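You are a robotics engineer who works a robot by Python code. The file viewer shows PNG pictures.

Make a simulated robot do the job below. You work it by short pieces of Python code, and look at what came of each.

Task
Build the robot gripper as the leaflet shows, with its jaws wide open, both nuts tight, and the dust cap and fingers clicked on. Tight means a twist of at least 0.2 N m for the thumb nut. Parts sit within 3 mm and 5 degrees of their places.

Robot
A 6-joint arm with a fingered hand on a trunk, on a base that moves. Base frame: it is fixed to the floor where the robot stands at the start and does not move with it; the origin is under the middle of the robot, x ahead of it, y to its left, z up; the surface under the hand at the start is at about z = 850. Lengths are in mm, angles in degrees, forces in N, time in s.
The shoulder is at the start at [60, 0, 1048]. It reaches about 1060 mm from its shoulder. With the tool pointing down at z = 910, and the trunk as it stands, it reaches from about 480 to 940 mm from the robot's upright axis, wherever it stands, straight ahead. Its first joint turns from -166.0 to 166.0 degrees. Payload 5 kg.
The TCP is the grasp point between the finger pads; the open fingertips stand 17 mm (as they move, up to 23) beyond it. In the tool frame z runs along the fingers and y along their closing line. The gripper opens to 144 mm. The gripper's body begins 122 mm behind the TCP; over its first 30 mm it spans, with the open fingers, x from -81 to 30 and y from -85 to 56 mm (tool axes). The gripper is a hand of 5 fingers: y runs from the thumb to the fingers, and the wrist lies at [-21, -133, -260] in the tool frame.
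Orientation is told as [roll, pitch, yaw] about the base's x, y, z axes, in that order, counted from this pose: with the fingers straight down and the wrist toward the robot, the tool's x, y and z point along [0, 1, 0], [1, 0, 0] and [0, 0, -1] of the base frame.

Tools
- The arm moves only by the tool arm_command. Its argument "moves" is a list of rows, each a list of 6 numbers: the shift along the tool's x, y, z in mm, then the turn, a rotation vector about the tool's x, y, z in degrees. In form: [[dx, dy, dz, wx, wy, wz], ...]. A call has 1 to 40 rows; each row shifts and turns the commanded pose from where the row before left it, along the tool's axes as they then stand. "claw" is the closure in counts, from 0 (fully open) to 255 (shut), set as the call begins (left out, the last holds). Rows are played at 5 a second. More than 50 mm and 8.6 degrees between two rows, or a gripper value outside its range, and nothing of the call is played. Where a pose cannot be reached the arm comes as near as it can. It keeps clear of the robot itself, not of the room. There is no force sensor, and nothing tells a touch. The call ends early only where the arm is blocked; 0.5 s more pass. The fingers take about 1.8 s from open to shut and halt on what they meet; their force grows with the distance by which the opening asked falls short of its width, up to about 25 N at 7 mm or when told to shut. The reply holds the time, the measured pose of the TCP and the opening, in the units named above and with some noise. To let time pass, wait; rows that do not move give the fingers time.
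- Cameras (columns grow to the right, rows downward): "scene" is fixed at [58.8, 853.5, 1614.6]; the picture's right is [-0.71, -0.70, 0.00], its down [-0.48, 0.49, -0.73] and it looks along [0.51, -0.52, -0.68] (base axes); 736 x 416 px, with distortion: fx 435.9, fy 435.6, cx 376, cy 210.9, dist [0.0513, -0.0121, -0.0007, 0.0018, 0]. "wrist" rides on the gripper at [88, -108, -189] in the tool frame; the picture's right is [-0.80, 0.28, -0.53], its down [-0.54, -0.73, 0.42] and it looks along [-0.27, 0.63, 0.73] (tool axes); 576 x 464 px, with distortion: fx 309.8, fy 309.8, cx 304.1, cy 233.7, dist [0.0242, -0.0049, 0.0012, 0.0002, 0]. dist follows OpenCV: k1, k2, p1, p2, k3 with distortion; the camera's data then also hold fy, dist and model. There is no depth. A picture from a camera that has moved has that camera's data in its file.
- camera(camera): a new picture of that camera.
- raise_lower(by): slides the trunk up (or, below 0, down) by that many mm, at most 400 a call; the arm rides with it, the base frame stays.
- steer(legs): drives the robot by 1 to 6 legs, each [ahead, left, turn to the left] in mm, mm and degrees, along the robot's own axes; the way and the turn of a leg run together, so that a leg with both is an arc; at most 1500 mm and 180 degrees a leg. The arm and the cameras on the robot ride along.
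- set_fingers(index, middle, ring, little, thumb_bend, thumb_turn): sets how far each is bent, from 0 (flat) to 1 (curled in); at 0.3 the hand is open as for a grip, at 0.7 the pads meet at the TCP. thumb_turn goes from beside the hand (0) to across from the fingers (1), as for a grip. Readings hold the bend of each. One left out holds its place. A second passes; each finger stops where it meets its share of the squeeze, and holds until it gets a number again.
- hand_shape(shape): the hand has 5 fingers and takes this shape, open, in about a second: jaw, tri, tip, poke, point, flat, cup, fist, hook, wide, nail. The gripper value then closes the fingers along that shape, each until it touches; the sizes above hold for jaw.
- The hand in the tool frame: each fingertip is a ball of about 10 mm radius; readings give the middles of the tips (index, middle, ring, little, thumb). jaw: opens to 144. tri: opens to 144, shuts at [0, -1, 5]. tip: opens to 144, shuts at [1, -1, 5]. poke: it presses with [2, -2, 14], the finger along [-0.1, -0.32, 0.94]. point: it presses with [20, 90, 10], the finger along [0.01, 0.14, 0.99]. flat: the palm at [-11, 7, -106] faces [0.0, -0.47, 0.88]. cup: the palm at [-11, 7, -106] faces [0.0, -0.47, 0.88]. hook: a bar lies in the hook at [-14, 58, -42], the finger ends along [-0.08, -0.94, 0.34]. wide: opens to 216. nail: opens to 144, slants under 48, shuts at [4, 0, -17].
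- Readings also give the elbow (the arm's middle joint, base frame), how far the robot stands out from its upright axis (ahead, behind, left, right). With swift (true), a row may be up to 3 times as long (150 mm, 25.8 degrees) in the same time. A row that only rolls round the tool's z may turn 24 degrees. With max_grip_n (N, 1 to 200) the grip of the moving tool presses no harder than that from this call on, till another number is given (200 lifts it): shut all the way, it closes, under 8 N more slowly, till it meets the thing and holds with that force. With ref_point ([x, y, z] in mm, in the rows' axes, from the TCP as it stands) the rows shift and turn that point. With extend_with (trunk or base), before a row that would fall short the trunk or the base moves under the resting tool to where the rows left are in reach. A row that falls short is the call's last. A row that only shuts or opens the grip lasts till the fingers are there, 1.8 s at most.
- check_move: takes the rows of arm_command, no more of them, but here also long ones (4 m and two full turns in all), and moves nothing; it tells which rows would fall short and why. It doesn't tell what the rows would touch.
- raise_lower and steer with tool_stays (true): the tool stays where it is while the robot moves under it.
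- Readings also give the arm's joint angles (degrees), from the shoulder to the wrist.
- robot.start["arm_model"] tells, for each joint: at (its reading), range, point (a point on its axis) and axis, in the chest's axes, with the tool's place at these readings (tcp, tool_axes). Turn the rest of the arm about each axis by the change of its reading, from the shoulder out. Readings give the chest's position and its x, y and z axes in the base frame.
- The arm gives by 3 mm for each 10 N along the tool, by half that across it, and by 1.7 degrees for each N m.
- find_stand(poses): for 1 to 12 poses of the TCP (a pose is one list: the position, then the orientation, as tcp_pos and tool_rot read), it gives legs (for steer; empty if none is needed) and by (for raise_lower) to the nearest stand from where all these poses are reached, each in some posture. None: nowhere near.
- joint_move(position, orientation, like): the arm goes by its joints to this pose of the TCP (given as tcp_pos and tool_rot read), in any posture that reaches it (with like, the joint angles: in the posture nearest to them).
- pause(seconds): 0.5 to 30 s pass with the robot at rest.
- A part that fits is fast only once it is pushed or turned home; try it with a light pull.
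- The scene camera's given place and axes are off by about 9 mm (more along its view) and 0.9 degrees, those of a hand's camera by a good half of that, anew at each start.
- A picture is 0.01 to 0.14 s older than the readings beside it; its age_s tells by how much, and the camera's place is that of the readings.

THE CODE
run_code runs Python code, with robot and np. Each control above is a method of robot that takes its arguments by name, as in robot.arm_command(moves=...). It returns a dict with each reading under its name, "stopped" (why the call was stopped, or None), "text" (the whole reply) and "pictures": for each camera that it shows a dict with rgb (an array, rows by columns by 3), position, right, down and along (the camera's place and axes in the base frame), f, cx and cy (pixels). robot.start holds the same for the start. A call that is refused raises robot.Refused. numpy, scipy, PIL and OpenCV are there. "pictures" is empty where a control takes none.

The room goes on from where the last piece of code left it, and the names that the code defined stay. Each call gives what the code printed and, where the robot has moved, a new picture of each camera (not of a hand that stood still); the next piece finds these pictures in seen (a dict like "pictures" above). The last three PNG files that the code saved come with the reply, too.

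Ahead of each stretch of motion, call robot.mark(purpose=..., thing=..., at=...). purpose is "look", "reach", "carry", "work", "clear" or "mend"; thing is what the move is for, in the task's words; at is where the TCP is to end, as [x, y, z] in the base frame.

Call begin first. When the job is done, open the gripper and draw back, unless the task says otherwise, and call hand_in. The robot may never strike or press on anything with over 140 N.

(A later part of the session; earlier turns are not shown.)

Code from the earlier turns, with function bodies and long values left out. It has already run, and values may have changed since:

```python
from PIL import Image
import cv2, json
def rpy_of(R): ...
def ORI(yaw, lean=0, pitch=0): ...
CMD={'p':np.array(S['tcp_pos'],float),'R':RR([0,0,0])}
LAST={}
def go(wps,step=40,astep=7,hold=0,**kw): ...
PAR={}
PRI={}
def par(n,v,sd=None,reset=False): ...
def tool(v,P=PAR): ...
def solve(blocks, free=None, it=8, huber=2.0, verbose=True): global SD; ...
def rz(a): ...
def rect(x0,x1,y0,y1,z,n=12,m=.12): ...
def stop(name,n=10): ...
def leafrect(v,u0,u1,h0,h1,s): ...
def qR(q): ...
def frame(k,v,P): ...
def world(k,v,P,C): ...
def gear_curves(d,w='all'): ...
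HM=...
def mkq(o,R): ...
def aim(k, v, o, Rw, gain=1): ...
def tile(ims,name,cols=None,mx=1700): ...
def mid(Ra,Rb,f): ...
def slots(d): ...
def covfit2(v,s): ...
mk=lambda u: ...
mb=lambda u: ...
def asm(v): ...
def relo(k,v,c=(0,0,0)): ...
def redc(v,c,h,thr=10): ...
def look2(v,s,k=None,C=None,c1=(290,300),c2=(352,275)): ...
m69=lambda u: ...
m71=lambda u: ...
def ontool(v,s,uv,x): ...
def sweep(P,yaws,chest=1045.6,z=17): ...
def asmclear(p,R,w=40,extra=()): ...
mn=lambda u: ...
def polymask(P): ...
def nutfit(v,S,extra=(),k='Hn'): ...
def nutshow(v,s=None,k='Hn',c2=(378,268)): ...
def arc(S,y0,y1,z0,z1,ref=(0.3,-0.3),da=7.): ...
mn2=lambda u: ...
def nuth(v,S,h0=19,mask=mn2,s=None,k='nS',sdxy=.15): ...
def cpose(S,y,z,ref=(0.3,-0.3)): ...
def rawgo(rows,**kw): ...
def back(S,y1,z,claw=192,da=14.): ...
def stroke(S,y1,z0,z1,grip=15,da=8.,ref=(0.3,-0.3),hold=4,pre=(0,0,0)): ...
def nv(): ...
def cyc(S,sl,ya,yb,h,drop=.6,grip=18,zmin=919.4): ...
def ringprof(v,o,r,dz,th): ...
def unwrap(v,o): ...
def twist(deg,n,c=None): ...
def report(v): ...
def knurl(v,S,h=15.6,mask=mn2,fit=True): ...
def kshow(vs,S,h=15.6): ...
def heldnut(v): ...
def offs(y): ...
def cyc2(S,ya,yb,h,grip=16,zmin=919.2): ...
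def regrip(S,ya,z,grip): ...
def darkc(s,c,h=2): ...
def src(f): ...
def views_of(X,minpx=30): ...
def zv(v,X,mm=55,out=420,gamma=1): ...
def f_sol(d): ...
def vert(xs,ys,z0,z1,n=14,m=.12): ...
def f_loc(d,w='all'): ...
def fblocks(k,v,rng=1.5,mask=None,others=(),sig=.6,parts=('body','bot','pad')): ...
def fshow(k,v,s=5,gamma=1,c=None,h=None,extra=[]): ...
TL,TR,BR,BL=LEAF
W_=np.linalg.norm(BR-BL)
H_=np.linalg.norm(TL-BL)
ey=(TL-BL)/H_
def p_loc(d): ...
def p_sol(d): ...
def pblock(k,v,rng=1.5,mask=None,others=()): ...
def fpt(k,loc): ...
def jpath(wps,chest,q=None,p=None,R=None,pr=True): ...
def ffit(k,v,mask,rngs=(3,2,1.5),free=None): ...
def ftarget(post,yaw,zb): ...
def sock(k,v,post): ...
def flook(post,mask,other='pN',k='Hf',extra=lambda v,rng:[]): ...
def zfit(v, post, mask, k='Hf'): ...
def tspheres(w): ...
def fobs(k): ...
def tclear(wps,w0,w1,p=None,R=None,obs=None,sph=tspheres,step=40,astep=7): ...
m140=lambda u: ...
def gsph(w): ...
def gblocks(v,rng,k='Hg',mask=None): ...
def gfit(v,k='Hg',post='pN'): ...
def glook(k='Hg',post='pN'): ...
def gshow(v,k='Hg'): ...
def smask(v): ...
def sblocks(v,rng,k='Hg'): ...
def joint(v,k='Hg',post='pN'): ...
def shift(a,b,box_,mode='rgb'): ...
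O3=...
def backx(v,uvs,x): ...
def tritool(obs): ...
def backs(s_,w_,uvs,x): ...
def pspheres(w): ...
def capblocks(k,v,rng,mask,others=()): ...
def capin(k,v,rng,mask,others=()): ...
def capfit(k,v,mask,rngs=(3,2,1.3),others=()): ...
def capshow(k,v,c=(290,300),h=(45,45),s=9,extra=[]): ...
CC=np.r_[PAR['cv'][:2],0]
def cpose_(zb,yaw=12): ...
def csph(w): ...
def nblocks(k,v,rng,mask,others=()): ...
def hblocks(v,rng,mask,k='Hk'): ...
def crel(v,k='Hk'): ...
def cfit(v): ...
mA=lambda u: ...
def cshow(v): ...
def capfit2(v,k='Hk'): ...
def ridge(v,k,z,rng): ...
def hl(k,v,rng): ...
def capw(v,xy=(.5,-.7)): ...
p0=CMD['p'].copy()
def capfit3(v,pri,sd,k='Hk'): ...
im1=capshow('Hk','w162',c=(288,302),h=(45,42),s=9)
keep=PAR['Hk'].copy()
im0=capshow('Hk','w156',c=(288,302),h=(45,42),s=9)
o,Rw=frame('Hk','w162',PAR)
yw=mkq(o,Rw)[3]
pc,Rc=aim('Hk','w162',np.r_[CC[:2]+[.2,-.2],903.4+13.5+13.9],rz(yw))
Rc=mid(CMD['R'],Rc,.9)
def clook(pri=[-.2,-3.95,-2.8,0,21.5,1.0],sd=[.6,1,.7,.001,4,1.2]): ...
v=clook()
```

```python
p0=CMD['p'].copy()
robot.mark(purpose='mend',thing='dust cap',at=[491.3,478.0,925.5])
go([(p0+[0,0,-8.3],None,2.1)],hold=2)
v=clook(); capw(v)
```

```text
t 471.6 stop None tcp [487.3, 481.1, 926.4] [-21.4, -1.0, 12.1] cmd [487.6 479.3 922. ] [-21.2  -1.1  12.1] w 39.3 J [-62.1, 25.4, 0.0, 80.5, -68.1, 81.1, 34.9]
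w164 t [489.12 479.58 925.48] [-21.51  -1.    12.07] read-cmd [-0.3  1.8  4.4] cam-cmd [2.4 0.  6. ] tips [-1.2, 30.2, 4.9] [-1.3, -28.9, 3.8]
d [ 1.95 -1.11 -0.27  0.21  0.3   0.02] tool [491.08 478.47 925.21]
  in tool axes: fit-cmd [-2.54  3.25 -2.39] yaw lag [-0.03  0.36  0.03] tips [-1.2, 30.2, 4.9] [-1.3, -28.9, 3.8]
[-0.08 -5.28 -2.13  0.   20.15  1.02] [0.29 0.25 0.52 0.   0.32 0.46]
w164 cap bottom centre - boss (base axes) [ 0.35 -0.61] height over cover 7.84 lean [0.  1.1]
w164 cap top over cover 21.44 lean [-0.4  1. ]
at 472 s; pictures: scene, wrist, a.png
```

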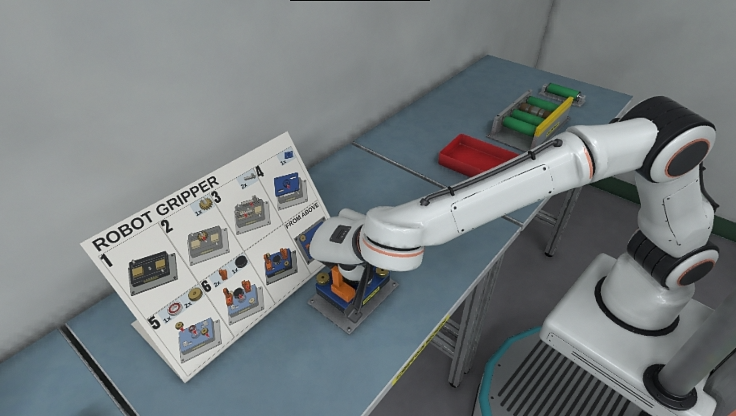

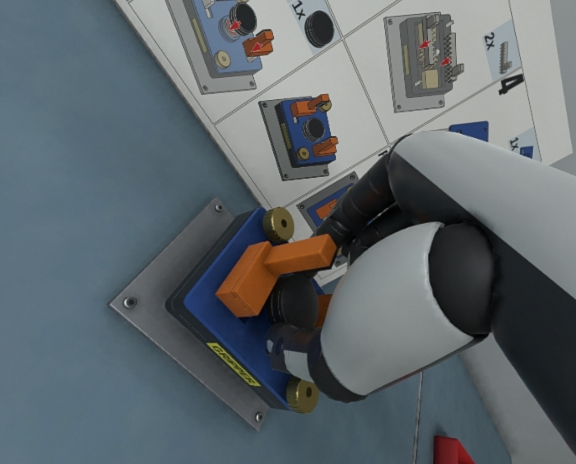

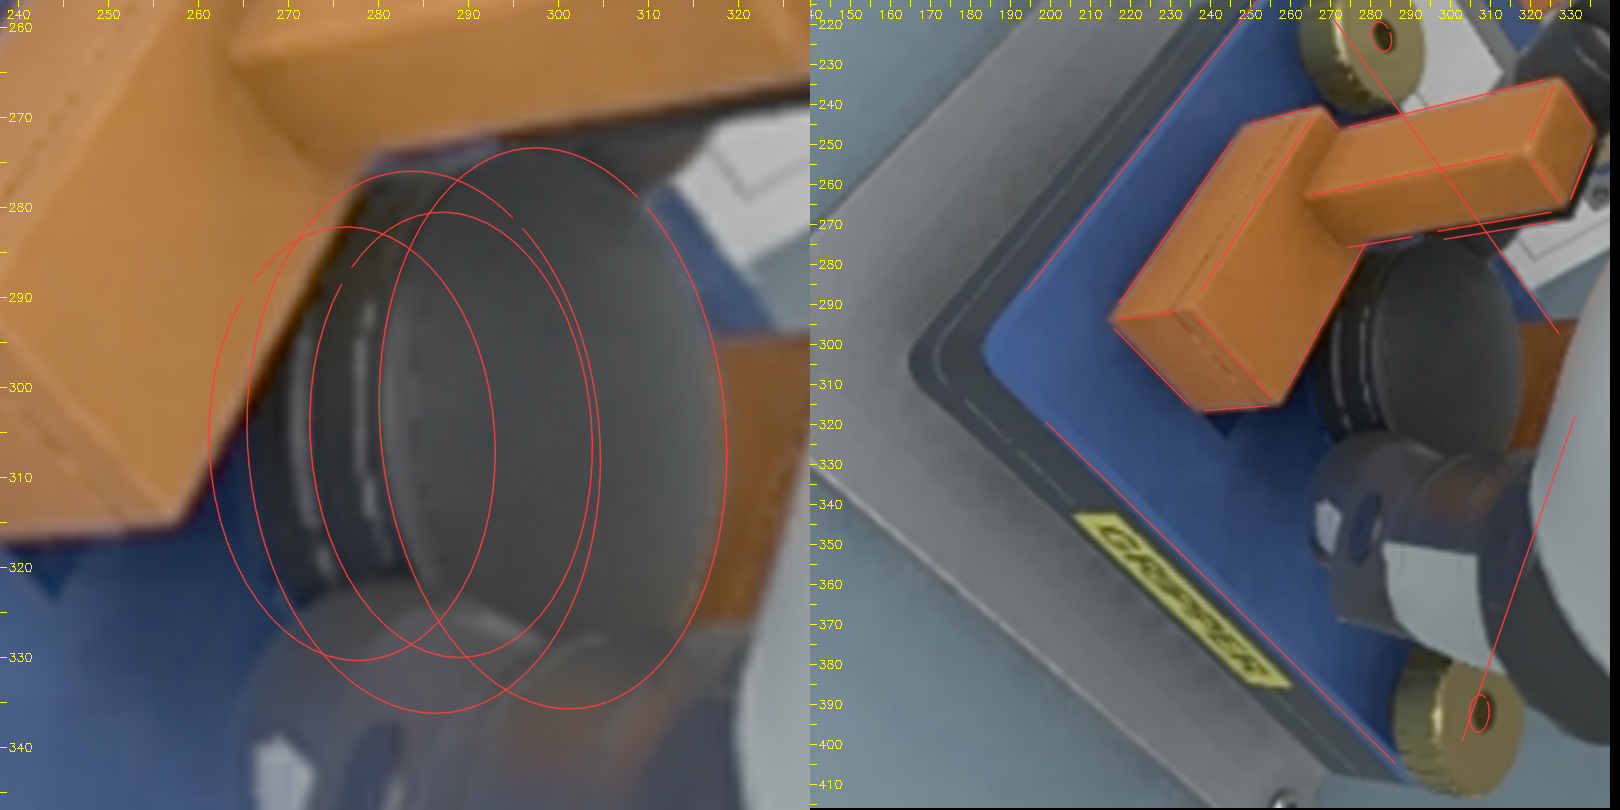

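```python
RP=ORI(12,-12,-1); off_=np.array([3.5,-1.0,2.0]); top=np.r_[CC[:2]+[.4,-.5],903.4+21.3]
tc=top+rz(12)@np.array([6,0,0])+[0,0,10]-RP@np.array([.7,10,6]); print(tc)
p0=CMD['p'].copy(); Rc=CMD['R'].copy()
W6=[(p0+[0,0,9],mid(Rc,RP,.3),10),(tc-off_+[0,0,5],RP,14)]
tclear(W6,52,52,obs=O3,sph=pspheres); tclear([(tc-[0,0,5],RP,5)],0,0,p=tc+[0,0,5],R=RP,obs=O3,sph=pspheres)
robot.mark(purpose='mend',thing='dust cap',at=[float(x) for x in tc.round(1)])
go([],hold=1,claw=160,max_grip_n=25)
go(W6)
go([],hold=1,claw=255,max_grip_n=25)
def give(F,R): 
    f=R.T@np.array([0,0,-F]); return R@(f*np.array([.15,.15,.3]))
go([(tc-off_-[0,0,1]+give(20,RP),RP,3)],hold=1)
v=nv(); stop(v); PAR['d_'+v][:]=PAR['d_w164']
HM['c2']=HM['r1']
for rng in (3,2,1.5): solve(hblocks(v,rng,HM['c2'],None),free=['d_'+v],it=4,verbose=False)
print('d',PAR['d_'+v].round(2),'tool',tool(v)[0].round(2)); report(v)
par('CP',np.r_[CC[:2]+[.5,-.7],903.4+21.3,0,0,0],[.02,.02,3,.001,2,2],reset=True)
tile([capshow('CP',v,c=(280,305),h=(45,45),s=9),fshow('FA',v,4,c=(240,315),h=(100,101),gamma=.7,extra=world('cv',v,PAR,rect(-63.2,63.2,-49.3,49.3,0)))],'a.png')
```

```text
[488.10586456 472.41644624 940.5389837 ]
3 rows {'leaf': (74.9, 0, 0), 'Bb': (25.3, 0, 2), 'Bu': (18.5, 16, 0), 'Ab': (17.9, 6, 0), 'Au': (12.3, 11, 0), 'S2': (10.1, 1, 0), 'S1': (24.0, 5, 0)}
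2 rows {'leaf': (98.1, 1, 1), 'Bb': (16.0, 5, 1), 'Bu': (16.0, 17, 1), 'Ab': (20.2, 0, 1), 'Au': (14.9, 1, 0), 'S2': (27.8, 1, 1), 'S1': (27.3, 5, 1)}
t 473.1 stop None tcp [487.0, 480.5, 926.4] [-21.3, -1.0, 12.1] cmd [487.6 479.3 922. ] [-21.2  -1.1  12.1] w 55.1 J [-62.1, 25.4, 0.0, 80.6, -68.0, 81.0, 35.0]
t 474.2 stop None tcp [485.0, 475.1, 947.4] [-12.0, -0.5, 12.0] cmd [484.6 473.4 943.5] [-12.  -1.  12.] w 55.1 J [-59.2, 18.4, 0.0, 86.1, -59.7, 72.3, 38.5]
t 477.1 stop None tcp [485.3, 475.4, 947.7] [-12.1, -0.6, 12.0] cmd [484.6 473.4 943.5] [-12.  -1.  12.] w 0.2 J [-59.3, 18.5, 0.0, 86.0, -59.9, 72.4, 38.5]
t 478.3 stop None tcp [486.6, 475.5, 942.9] [-11.8, -1.2, 12.0] cmd [484.8 472.8 931.7] [-12.  -1.  12.] w 0.2 J [-59.2, 18.3, 0.0, 87.2, -60.1, 71.0, 40.0]
w165 t [487.3  473.4  939.26] [-11.9   -1.21  11.97] read-cmd [ 1.8  2.7 11.2] cam-cmd [ 3.3 -0.1 11.6] tips [2.5, 6.0, 5.6] [0.2, -8.1, 4.1]
d [ 1.62 -0.4   0.88  0.05  0.13 -0.03] tool [488.92 473.   940.14]
  in tool axes: fit-cmd [-2.4   4.24 -8.07] yaw lag [ 0.18 -0.09 -0.06] tips [2.5, 6.0, 5.6] [0.2, -8.1, 4.1]
at 478 s; pictures: scene, wrist, a.png
```

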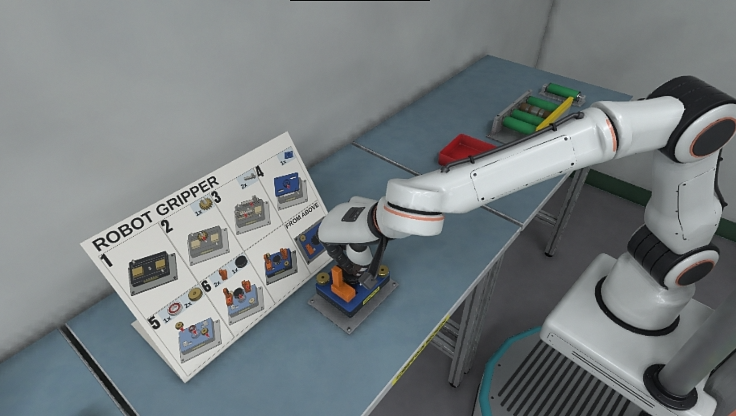

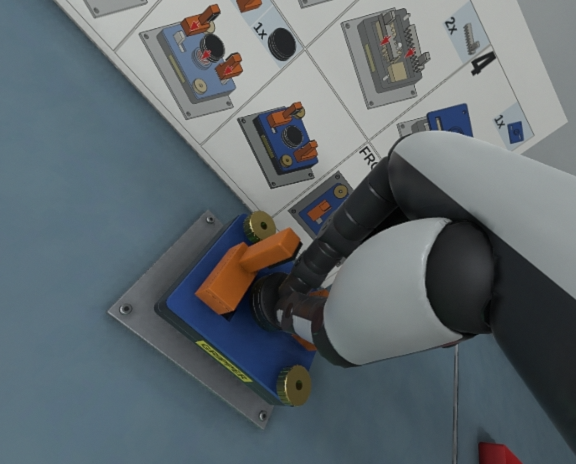

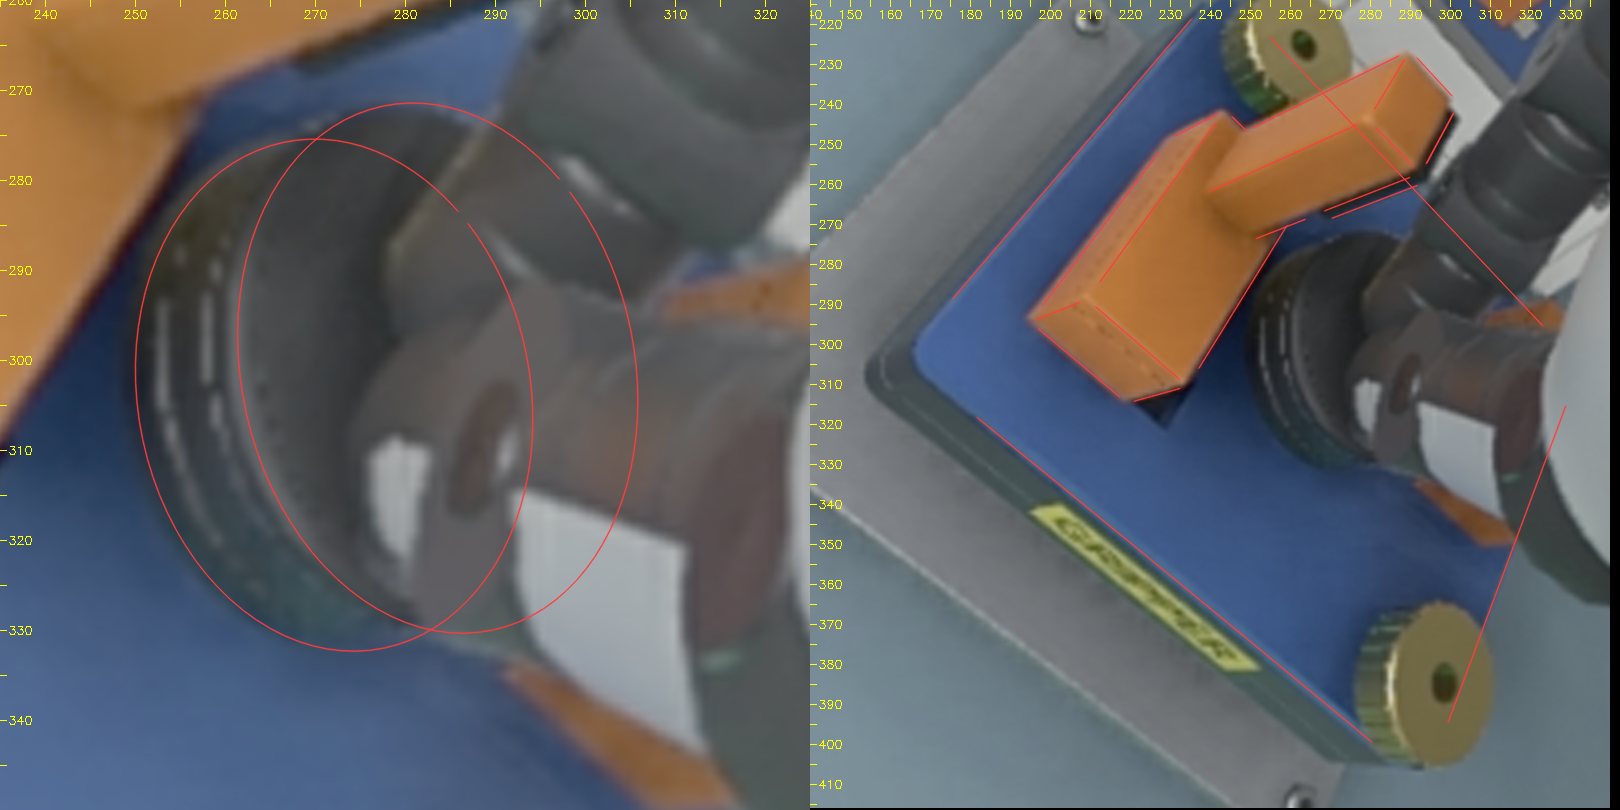

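```python
mc=lambda u:u[0]<272 or (u[1]<274 and u[0]<287)
def capw2(v,mask,xy=(.5,-.7),level=True):
    par('CP',np.r_[CC[:2]+xy,903.4+20.7,0,0,0],[.02,.02,3,.001]+([.05,.05] if level else [2,2]),reset=True)
    for rng in (2.5,2,1.5):
        B=capblocks('CP',v,rng,mask,[('FA',f_sol(PAR['fd']))])+hl('CP',v,rng); solve(B,free=['CP'],it=4,verbose=False)
    z1=PAR['CP'][2]-903.4
    keep=PAR['FA'].copy(); pri=PRI['FA']; PRI['FA']=(keep.copy(),np.array([.02,.02,3,.02])); solve(fblocks('FA',v,2,lambda u:u[0]<290),free=['FA'],it=4,verbose=False); z2=PAR['FA'][2]-903.4; PAR['FA'][:]=keep; PRI['FA']=pri
    print(v,'cap top over cover',round(z1,2),'lean',np.degrees(qR(PAR['CP'])[:2,2]).round(1),'finger A (ref) bottom',round(z2,2))
for v_ in ('w159','w160','w164'): capw2(v_,HM['c1'])
capw2('w165',mc)
p0=CMD['p'].copy()
go([(p0+give(21,RP),RP,2.2)],hold=3)
v=nv(); stop(v); PAR['d_'+v][:]=PAR['d_w165']+[0,0,1.5,0,0,0]
for rng in (3,2,1.5): solve(hblocks(v,rng,HM['c2'],None),free=['d_'+v],it=4,verbose=False)
print('d',PAR['d_'+v].round(2),'tool',tool(v)[0].round(2)); report(v); capw2(v,mc)
tile([capshow('CP',v_,c=(280,305),h=(45,45),s=9) for v_ in ('w165',v)],'a.png')
```

```text
w159 cap top over cover 21.34 lean [0. 0.] finger A (ref) bottom 5.05
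w160 cap top over cover 21.14 lean [-0.  0.] finger A (ref) bottom 5.09
w164 cap top over cover 21.42 lean [-0.  0.] finger A (ref) bottom 5.33
w165 cap top over cover 19.51 lean [-0. -0.] finger A (ref) bottom 4.08
t 479.6 stop None tcp [486.9, 475.9, 942.6] [-11.8, -1.4, 12.0] cmd [485.  472.2 925.5] [-12.  -1.  12.] w 0.2 J [-59.2, 18.5, 0.0, 87.0, -60.2, 70.8, 40.2]
w166 t [487.58 473.43 937.01] [-11.81  -1.36  11.96] read-cmd [ 1.9  3.7 17.1] cam-cmd [ 3.5  0.9 17.4] tips [2.5, 6.0, 5.6] [0.2, -8.1, 4.1]
d [ 1.75 -0.05  2.86  0.05  0.14 -0.03] tool [489.33 473.39 939.87]
  in tool axes: fit-cmd [ -2.66   4.82 -14.01] yaw lag [ 0.27 -0.23 -0.07] tips [2.5, 6.0, 5.6] [0.2, -8.1, 4.1]
w166 cap top over cover 19.41 lean [-0. -0.] finger A (ref) bottom 3.98
at 480 s; pictures: scene, wrist, a.png
```

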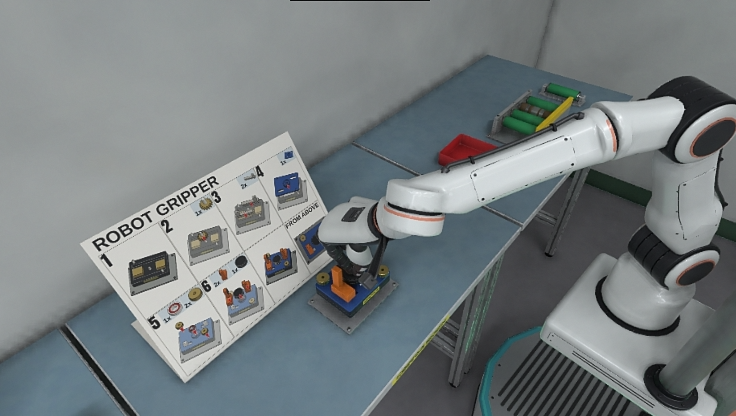

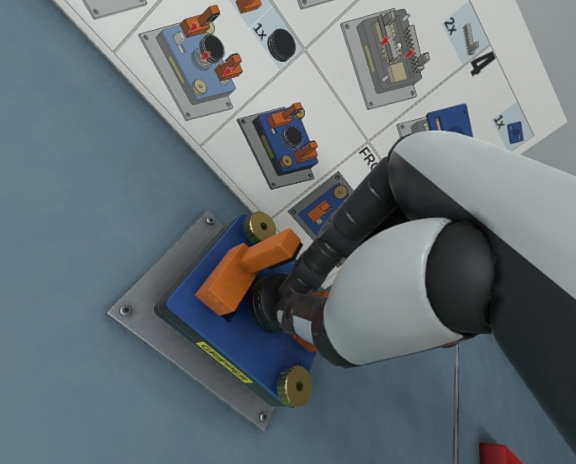

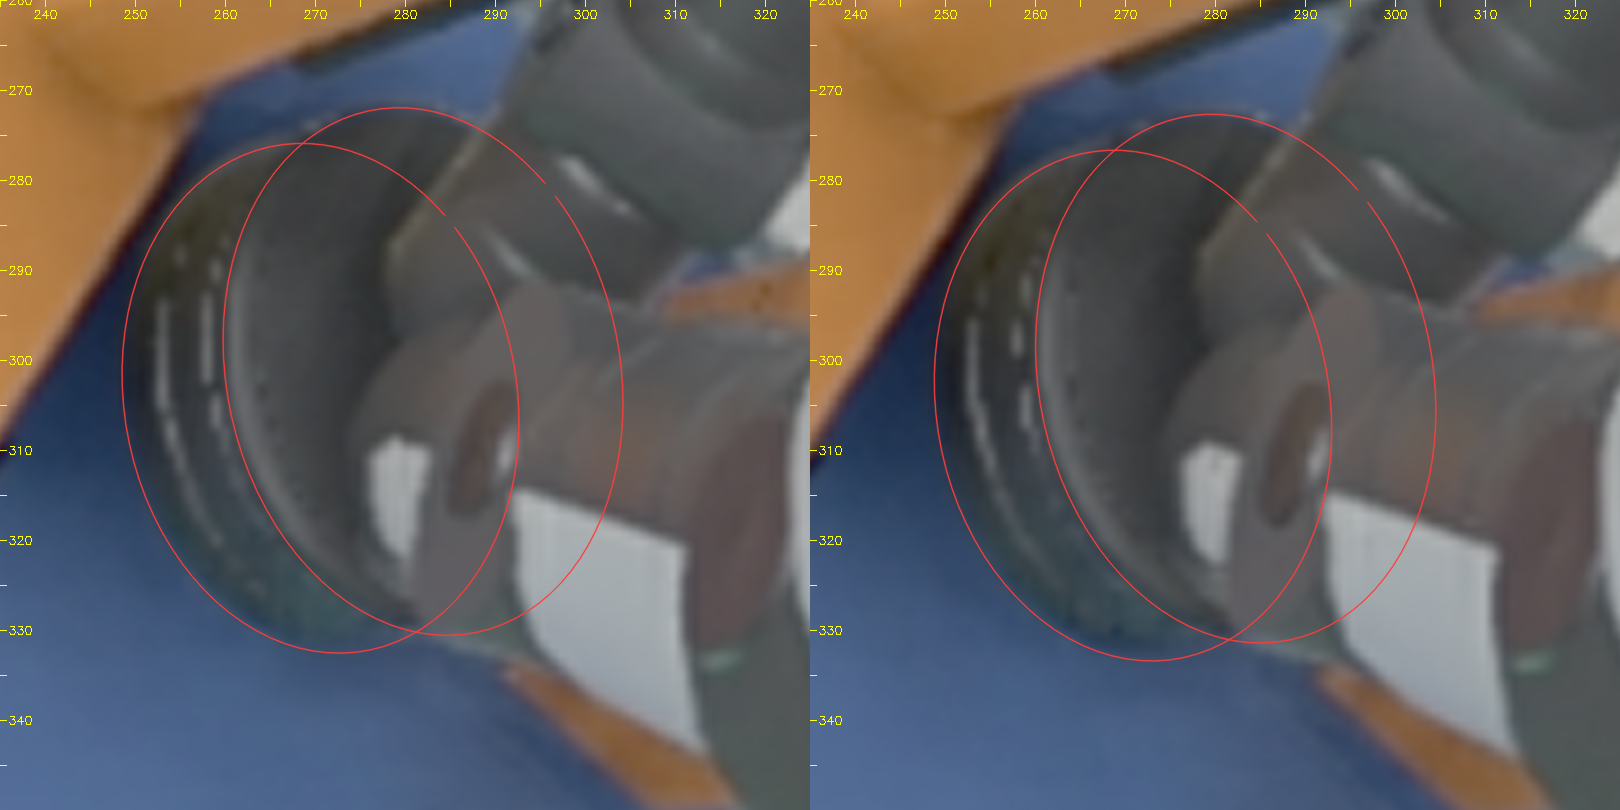

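```python
RT=ORI(12,-17,-1); BL_=np.array([.2,.6,4.9]); off_=np.array([3.6,-1.0,2.3])
tp=np.r_[CC[:2]+[.4,-.5],903.4+15.3]-RT@BL_; print(tp)
robot.mark(purpose='work',thing='dust cap',at=[float(x) for x in tp.round(1)])
p0=CMD['p'].copy(); up=np.r_[(tc-off_)[:2],942.5]
go([(up,RP,6)])
go([(np.r_[(tp-off_)[:2],943.5],RT,2.5)],claw=160,hold=2)
go([(tp-off_+[0,0,7],RT,8),(tp-off_,RT,4)],hold=1)
v=nv(); stop(v); PAR['d_'+v][:]=PAR['d_w159']
for rng in (3,2,1.5): solve(hblocks(v,rng,HM['c0'],None),free=['d_'+v],it=4,verbose=False)
t,Rt=tool(v); print('d',PAR['d_'+v].round(2),'tool',t.round(2)); report(v); capw2(v,HM['c0']); capw2(v,HM['c0'],level=False)
for nm,b in (('idx',LAST['r']['fingertips'][0]),('th',LAST['r']['fingertips'][4])): print(nm,(rz(12).T@(t+Rt@np.array(b)-np.r_[CC[:2]+[.4,-.5],903.4])).round(1))
Image.fromarray(capshow('CP',v,c=(290,305),h=(50,50),s=9)).save('a.png')
```

```text
[491.31075965 473.79142148 923.43317361]
t 480.6 stop None tcp [485.0, 475.3, 945.2] [-12.1, -0.8, 11.9] cmd [484.5 473.4 942.5] [-12.  -1.  12.] w 0.2 J [-59.3, 18.4, 0.0, 86.2, -60.0, 72.3, 38.7]
t 481.9 stop None tcp [487.9, 476.2, 947.4] [-17.0, -0.8, 11.9] cmd [487.7 474.8 943.5] [-17.  -1.  12.] w 52.2 J [-60.6, 21.5, 0.0, 82.3, -64.2, 78.0, 35.3]
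t 483.0 stop None tcp [489.4, 476.1, 924.9] [-17.0, -0.8, 11.9] cmd [487.7 474.8 921.1] [-17.  -1.  12.] w 52.1 J [-60.5, 22.3, 0.0, 84.5, -64.2, 75.3, 38.4]
w167 t [489.74 474.92 923.39] [-17.01  -0.85  11.98] read-cmd [1.7 1.3 3.8] cam-cmd [ 2. -0.  3.] tips [-0.6, 36.6, 5.8] [0.7, -38.1, 5.8]
d [ 2.19 -0.75 -0.79  0.1   0.24  0.01] tool [491.93 474.18 922.6 ]
  in tool axes: fit-cmd [-1.83  4.02 -0.93] yaw lag [ 0.14  0.36 -0.02] tips [-0.6, 36.6, 5.8] [0.7, -38.1, 5.8]
w167 cap top over cover 20.19 lean [-0. -0.] finger A (ref) bottom 4.82
w167 cap top over cover 20.25 lean [-1.5 -1.3] finger A (ref) bottom 4.82
idx [36.7 -0.8 14.2]
th [-38.    0.5  13. ]
at 483 s; pictures: scene, wrist, a.png
```

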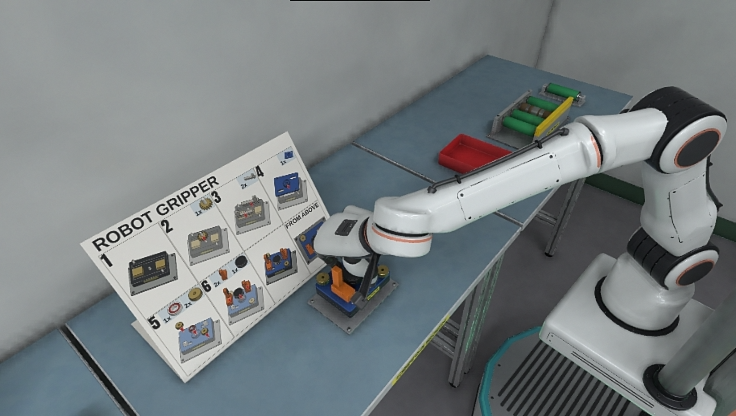

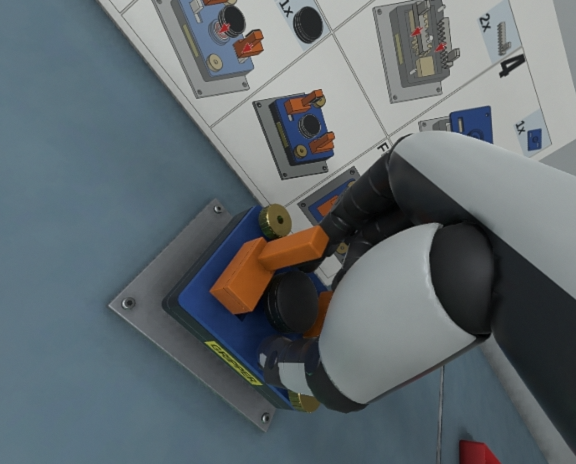

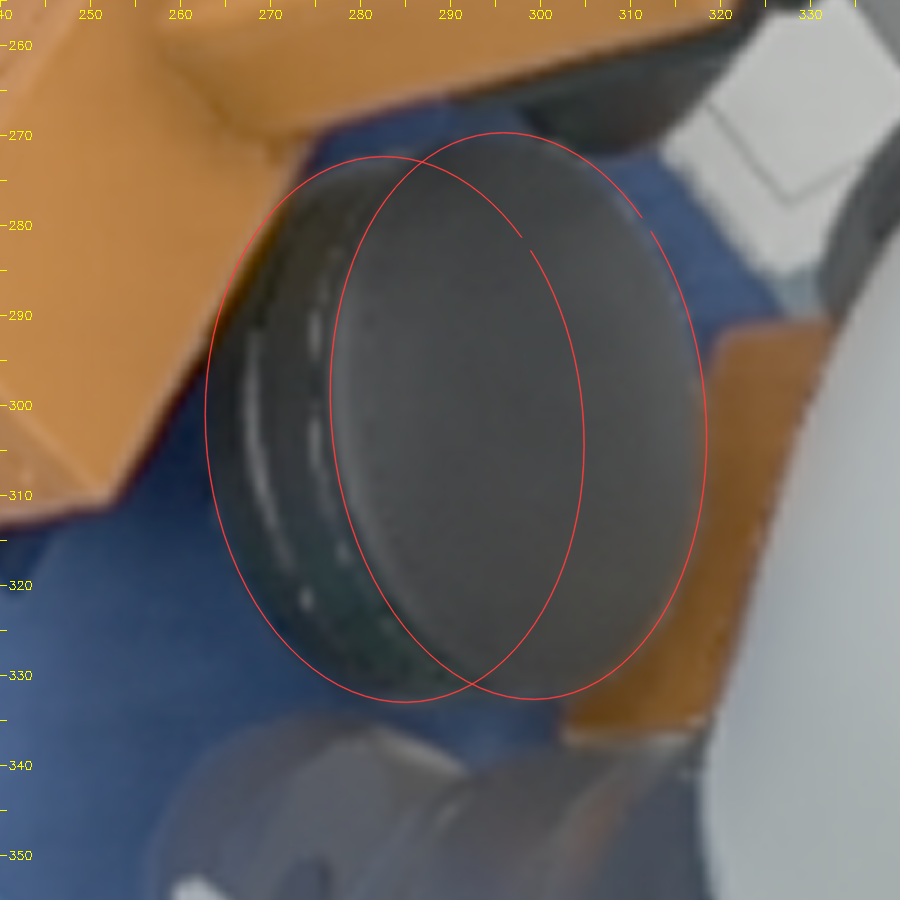

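```python
p0=CMD['p'].copy()
go([],hold=6,claw=255,max_grip_n=5)
v0=nv(); stop(v0); PAR['d_'+v0][:]=PAR['d_w167']
for rng in (2,1.5): solve(hblocks(v0,rng,HM['c1'],None),free=['d_'+v0],it=4,verbose=False)
print('tool',tool(v0)[0].round(2)); report(v0); capw2(v0,HM['c1'])
go([(p0+[0,0,6],None,1.5)],hold=1)
v=nv(); stop(v); PAR['d_'+v][:]=PAR['d_w167']
for rng in (3,2,1.5): solve(hblocks(v,rng,HM['c1'],None),free=['d_'+v],it=4,verbose=False)
print('tool',tool(v)[0].round(2)); report(v); capw2(v,HM['c1'])
tile([capshow('CP',v_,c=(288,303),h=(45,45),s=9) for v_ in (v0,v)],'a.png')
```

```text
t 485.0 stop None tcp [489.7, 476.2, 924.8] [-16.9, -0.8, 12.0] cmd [487.7 474.8 921.1] [-17.  -1.  12.] w 37.1 J [-60.5, 22.3, 0.0, 84.5, -64.2, 75.2, 38.4]
w168 t [489.99 474.98 923.35] [-16.99  -0.86  11.99] read-cmd [2.  1.4 3.7] cam-cmd [2.4 0.1 3. ] tips [0.6, 29.7, 6.5] [-0.3, -30.5, 4.3]
tool [492.34 474.28 922.56]
  in tool axes: fit-cmd [-1.8   4.44 -0.89] yaw lag [0.18 0.37 0.01] tips [0.6, 29.7, 6.5] [-0.3, -30.5, 4.3]
w168 cap top over cover 20.3 lean [-0. -0.] finger A (ref) bottom 4.87
t 486.1 stop None tcp [489.2, 475.5, 931.7] [-17.0, -0.8, 11.9] cmd [487.7 474.8 927.1] [-17.  -1.  12.] w 36.1 J [-60.5, 22.0, 0.0, 83.9, -64.2, 76.0, 37.4]
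w169 t [490.28 474.68 930.05] [-16.93  -0.9   11.94] read-cmd [1.5 0.7 4.6] cam-cmd [ 3.8 -0.2  4.2] tips [0.6, 29.7, 6.5] [-0.6, -30.6, 5.0]
tool [492.   473.69 929.3 ]
  in tool axes: fit-cmd [-2.5   3.99 -1.46] yaw lag [ 0.21  0.3  -0.02] tips [0.6, 29.7, 6.5] [-0.6, -30.6, 5.0]
w169 cap top over cover 19.88 lean [ 0. -0.] finger A (ref) bottom 4.69
at 486 s; pictures: scene, wrist, a.png
```

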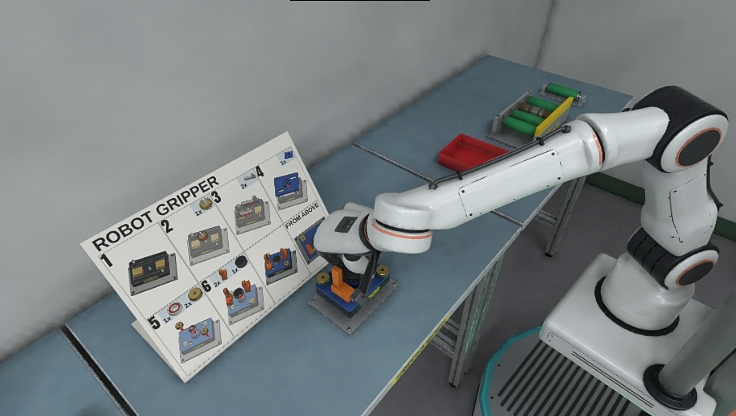

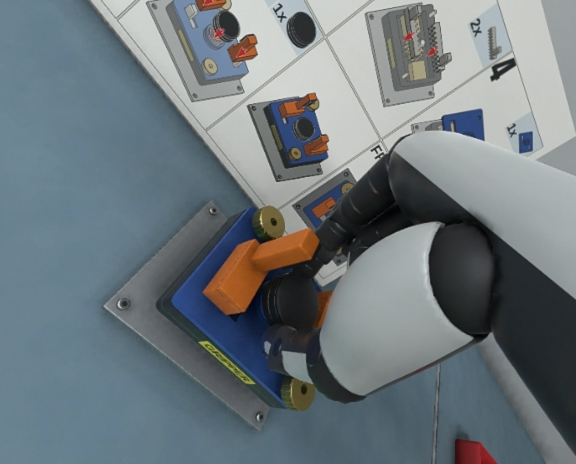

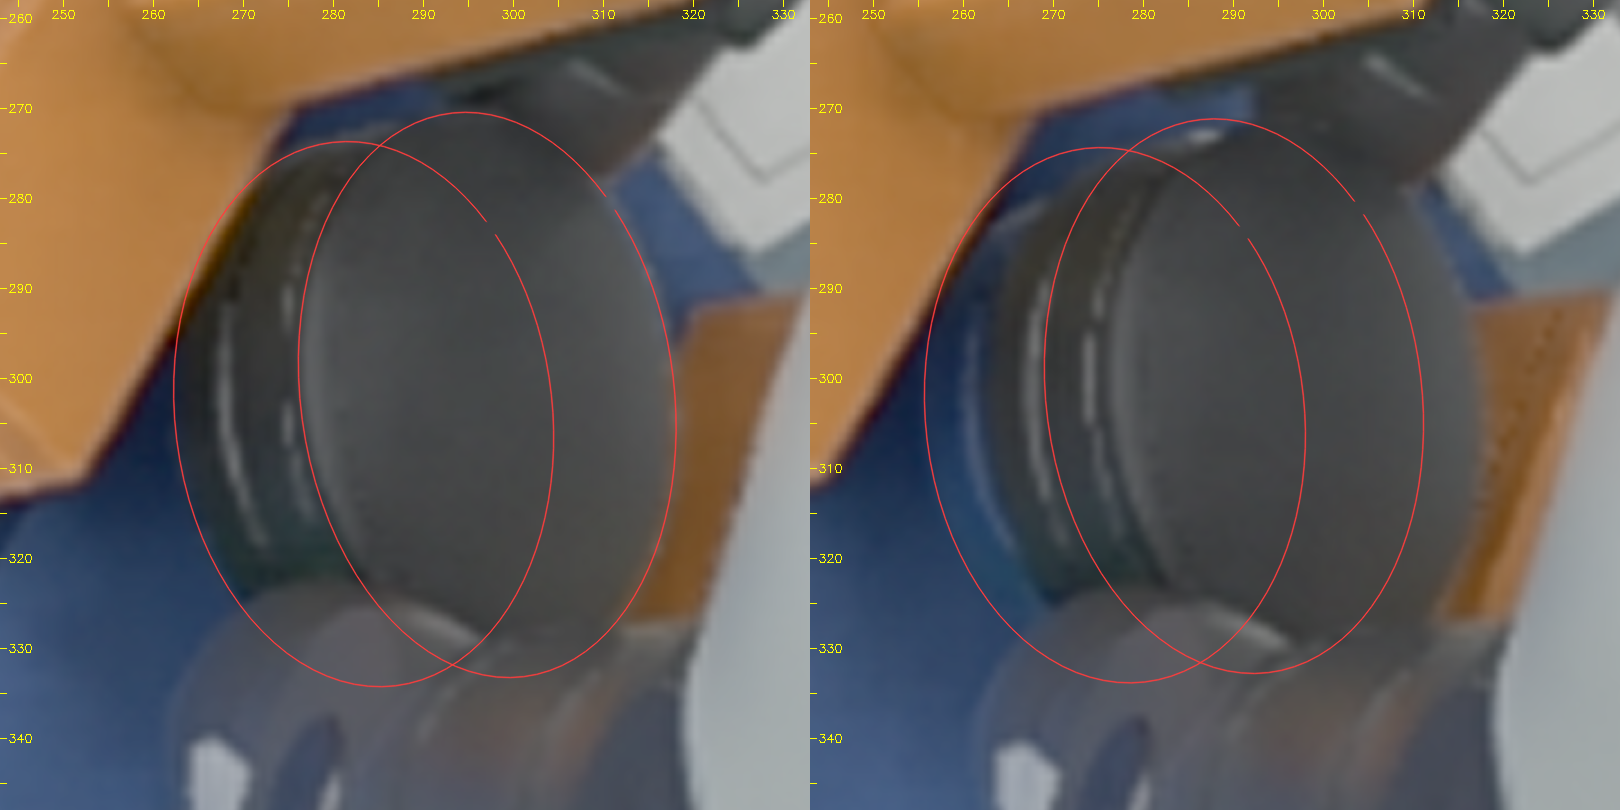

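```python
def stack(vs,u0,u1,h0,h1,S_=12,g=.75):
    ref=leafrect(vs[0],W_*u0,W_*u1,H_*h0,H_*h1,S_).astype(np.float32); acc=[]
    for v_ in vs:
        im=leafrect(v_,W_*u0,W_*u1,H_*h0,H_*h1,S_).astype(np.float32); M=np.eye(3,dtype=np.float32)
        try:
            cc,M=cv2.findTransformECC(ref.mean(2),im.mean(2),M,cv2.MOTION_HOMOGRAPHY,(3,60,1e-5),None,9)
        except Exception as e: continue
        if cc>.97: acc.append(cv2.warpPerspective(im,M,ref.shape[1::-1],flags=cv2.INTER_CUBIC|cv2.WARP_INVERSE_MAP,borderMode=cv2.BORDER_REPLICATE))
    print(len(acc)); P_=np.mean(acc,0); P_=P_+1.0*(P_-cv2.GaussianBlur(P_,(0,0),6)); return np.clip(255*(np.clip(P_,0,255)/255)**g,0,255).astype(np.uint8)
def grid(im):
    im=im.copy()
    for x in range(0,im.shape[1],100): cv2.line(im,(x,0),(x,10),(255,0,0),1); cv2.putText(im,str(x),(x,25),0,.5,(255,0,0),1)
    for y in range(0,im.shape[0],100): cv2.line(im,(0,y),(10,y),(255,0,0),1); cv2.putText(im,str(y),(12,y+5),0,.5,(255,0,0),1)
    return im
P7=stack(['w142','w141','w120','w118','w112','w114','w116','w108','w110','w106']+['w%d'%i for i in range(156,170)],.50,.75,.08,.38,g=.6)
L6=views_of(BL+ex_*W_*.37+ey*H_*.22,70) if 'ex_' in globals() else views_of(BL+(BR-BL)*.37+(TL-BL)*.22,70); L6.sort(key=lambda o:o[2]); print([(o[0],o[1],o[2]) for o in L6[:24]])
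L5=views_of(BL+(BR-BL)*.14+(TL-BL)*.22,60); L5.sort(key=lambda o:o[2]); print([(o[0],o[1],o[2]) for o in L5[:24]])
Image.fromarray(grid(P7)).save('a.png')
print(PAR['gear'].round(2),PAR['geard'].round(2)); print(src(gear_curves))
```

```text
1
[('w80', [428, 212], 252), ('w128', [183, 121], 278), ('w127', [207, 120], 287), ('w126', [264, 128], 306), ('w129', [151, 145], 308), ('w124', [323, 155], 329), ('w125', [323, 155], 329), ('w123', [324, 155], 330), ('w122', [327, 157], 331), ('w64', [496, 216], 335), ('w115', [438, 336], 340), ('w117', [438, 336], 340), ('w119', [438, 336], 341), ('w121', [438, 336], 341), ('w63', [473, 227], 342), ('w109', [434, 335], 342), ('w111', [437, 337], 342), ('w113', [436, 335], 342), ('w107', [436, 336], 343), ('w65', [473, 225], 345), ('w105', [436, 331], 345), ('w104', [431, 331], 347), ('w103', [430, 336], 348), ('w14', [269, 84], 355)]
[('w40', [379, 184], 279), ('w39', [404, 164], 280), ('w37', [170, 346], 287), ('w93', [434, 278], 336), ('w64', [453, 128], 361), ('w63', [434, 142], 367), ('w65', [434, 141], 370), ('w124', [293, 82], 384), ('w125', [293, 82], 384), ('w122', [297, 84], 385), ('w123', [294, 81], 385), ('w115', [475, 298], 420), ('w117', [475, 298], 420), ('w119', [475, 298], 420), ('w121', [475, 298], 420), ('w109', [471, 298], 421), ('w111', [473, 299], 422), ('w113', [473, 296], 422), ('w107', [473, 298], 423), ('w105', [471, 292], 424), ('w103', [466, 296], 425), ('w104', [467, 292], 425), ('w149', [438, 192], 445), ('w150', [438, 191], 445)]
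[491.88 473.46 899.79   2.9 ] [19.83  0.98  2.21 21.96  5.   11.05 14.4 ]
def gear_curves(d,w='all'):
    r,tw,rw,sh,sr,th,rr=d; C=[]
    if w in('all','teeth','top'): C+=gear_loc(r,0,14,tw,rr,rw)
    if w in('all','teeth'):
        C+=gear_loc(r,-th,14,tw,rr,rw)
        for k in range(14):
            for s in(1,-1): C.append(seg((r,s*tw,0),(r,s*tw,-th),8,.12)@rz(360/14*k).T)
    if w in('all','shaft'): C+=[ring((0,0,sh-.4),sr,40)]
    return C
at 486 s; pictures: a.png
```

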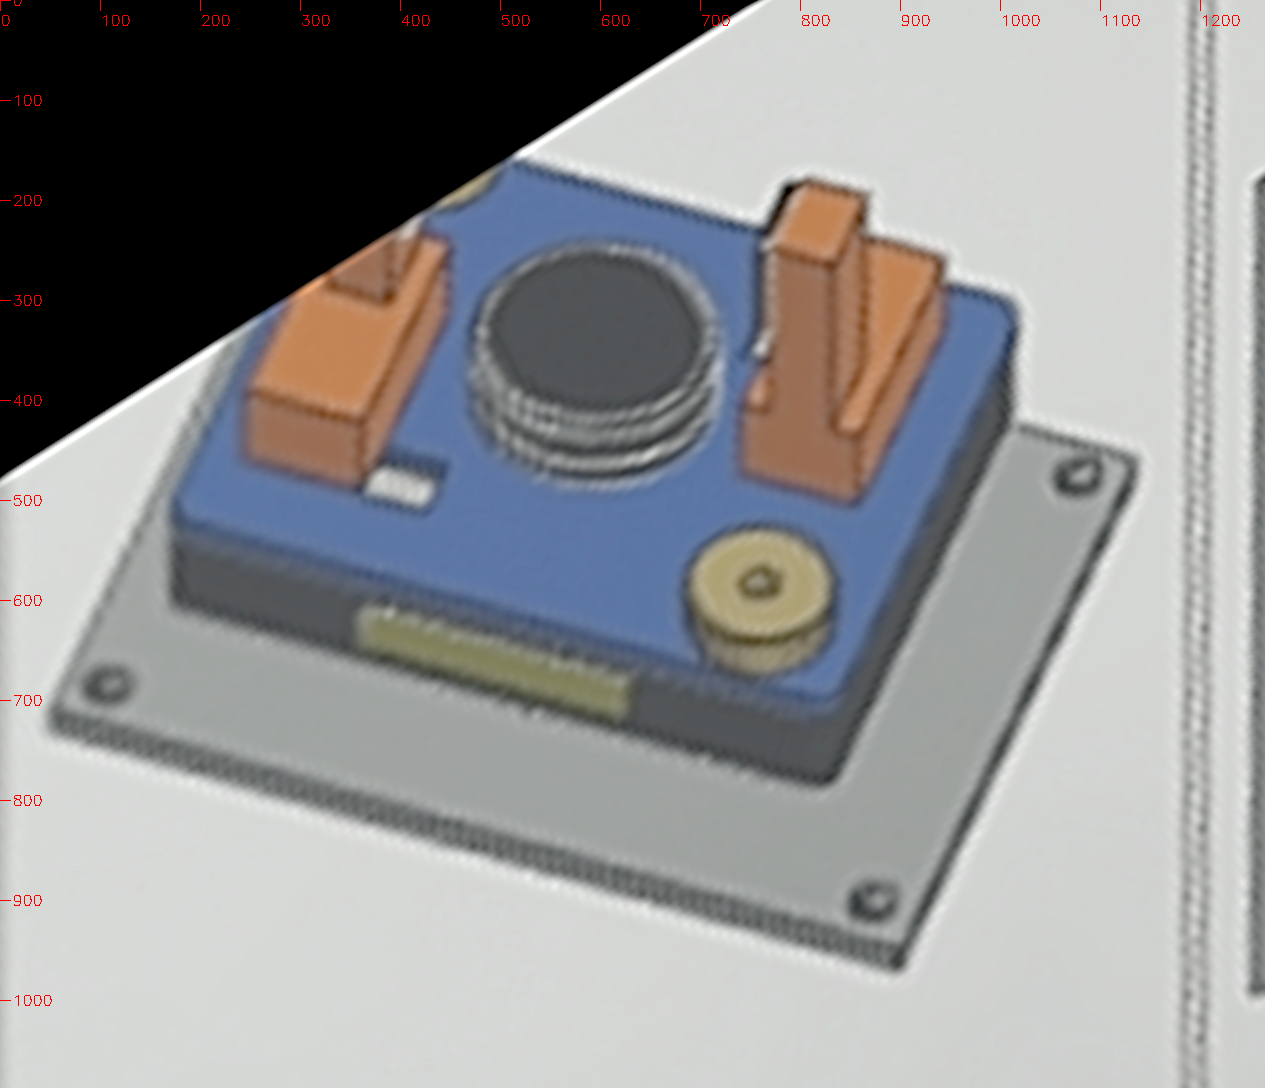

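```python
P6=stack(['w128','w127','w129','w126']+['w%d'%i for i in range(156,170)],.26,.50,.06,.46,S_=10,g=.8)
Image.fromarray(grid(P6)).save('a.png')
ims=[leafrect(v_,W_*.03,W_*.27,H_*.06,H_*.46,7) for v_ in ('w129','w93','w124','w64')]
tile(ims,'b.png',2)
```

```text
3
at 486 s; pictures: a.png, b.png
```

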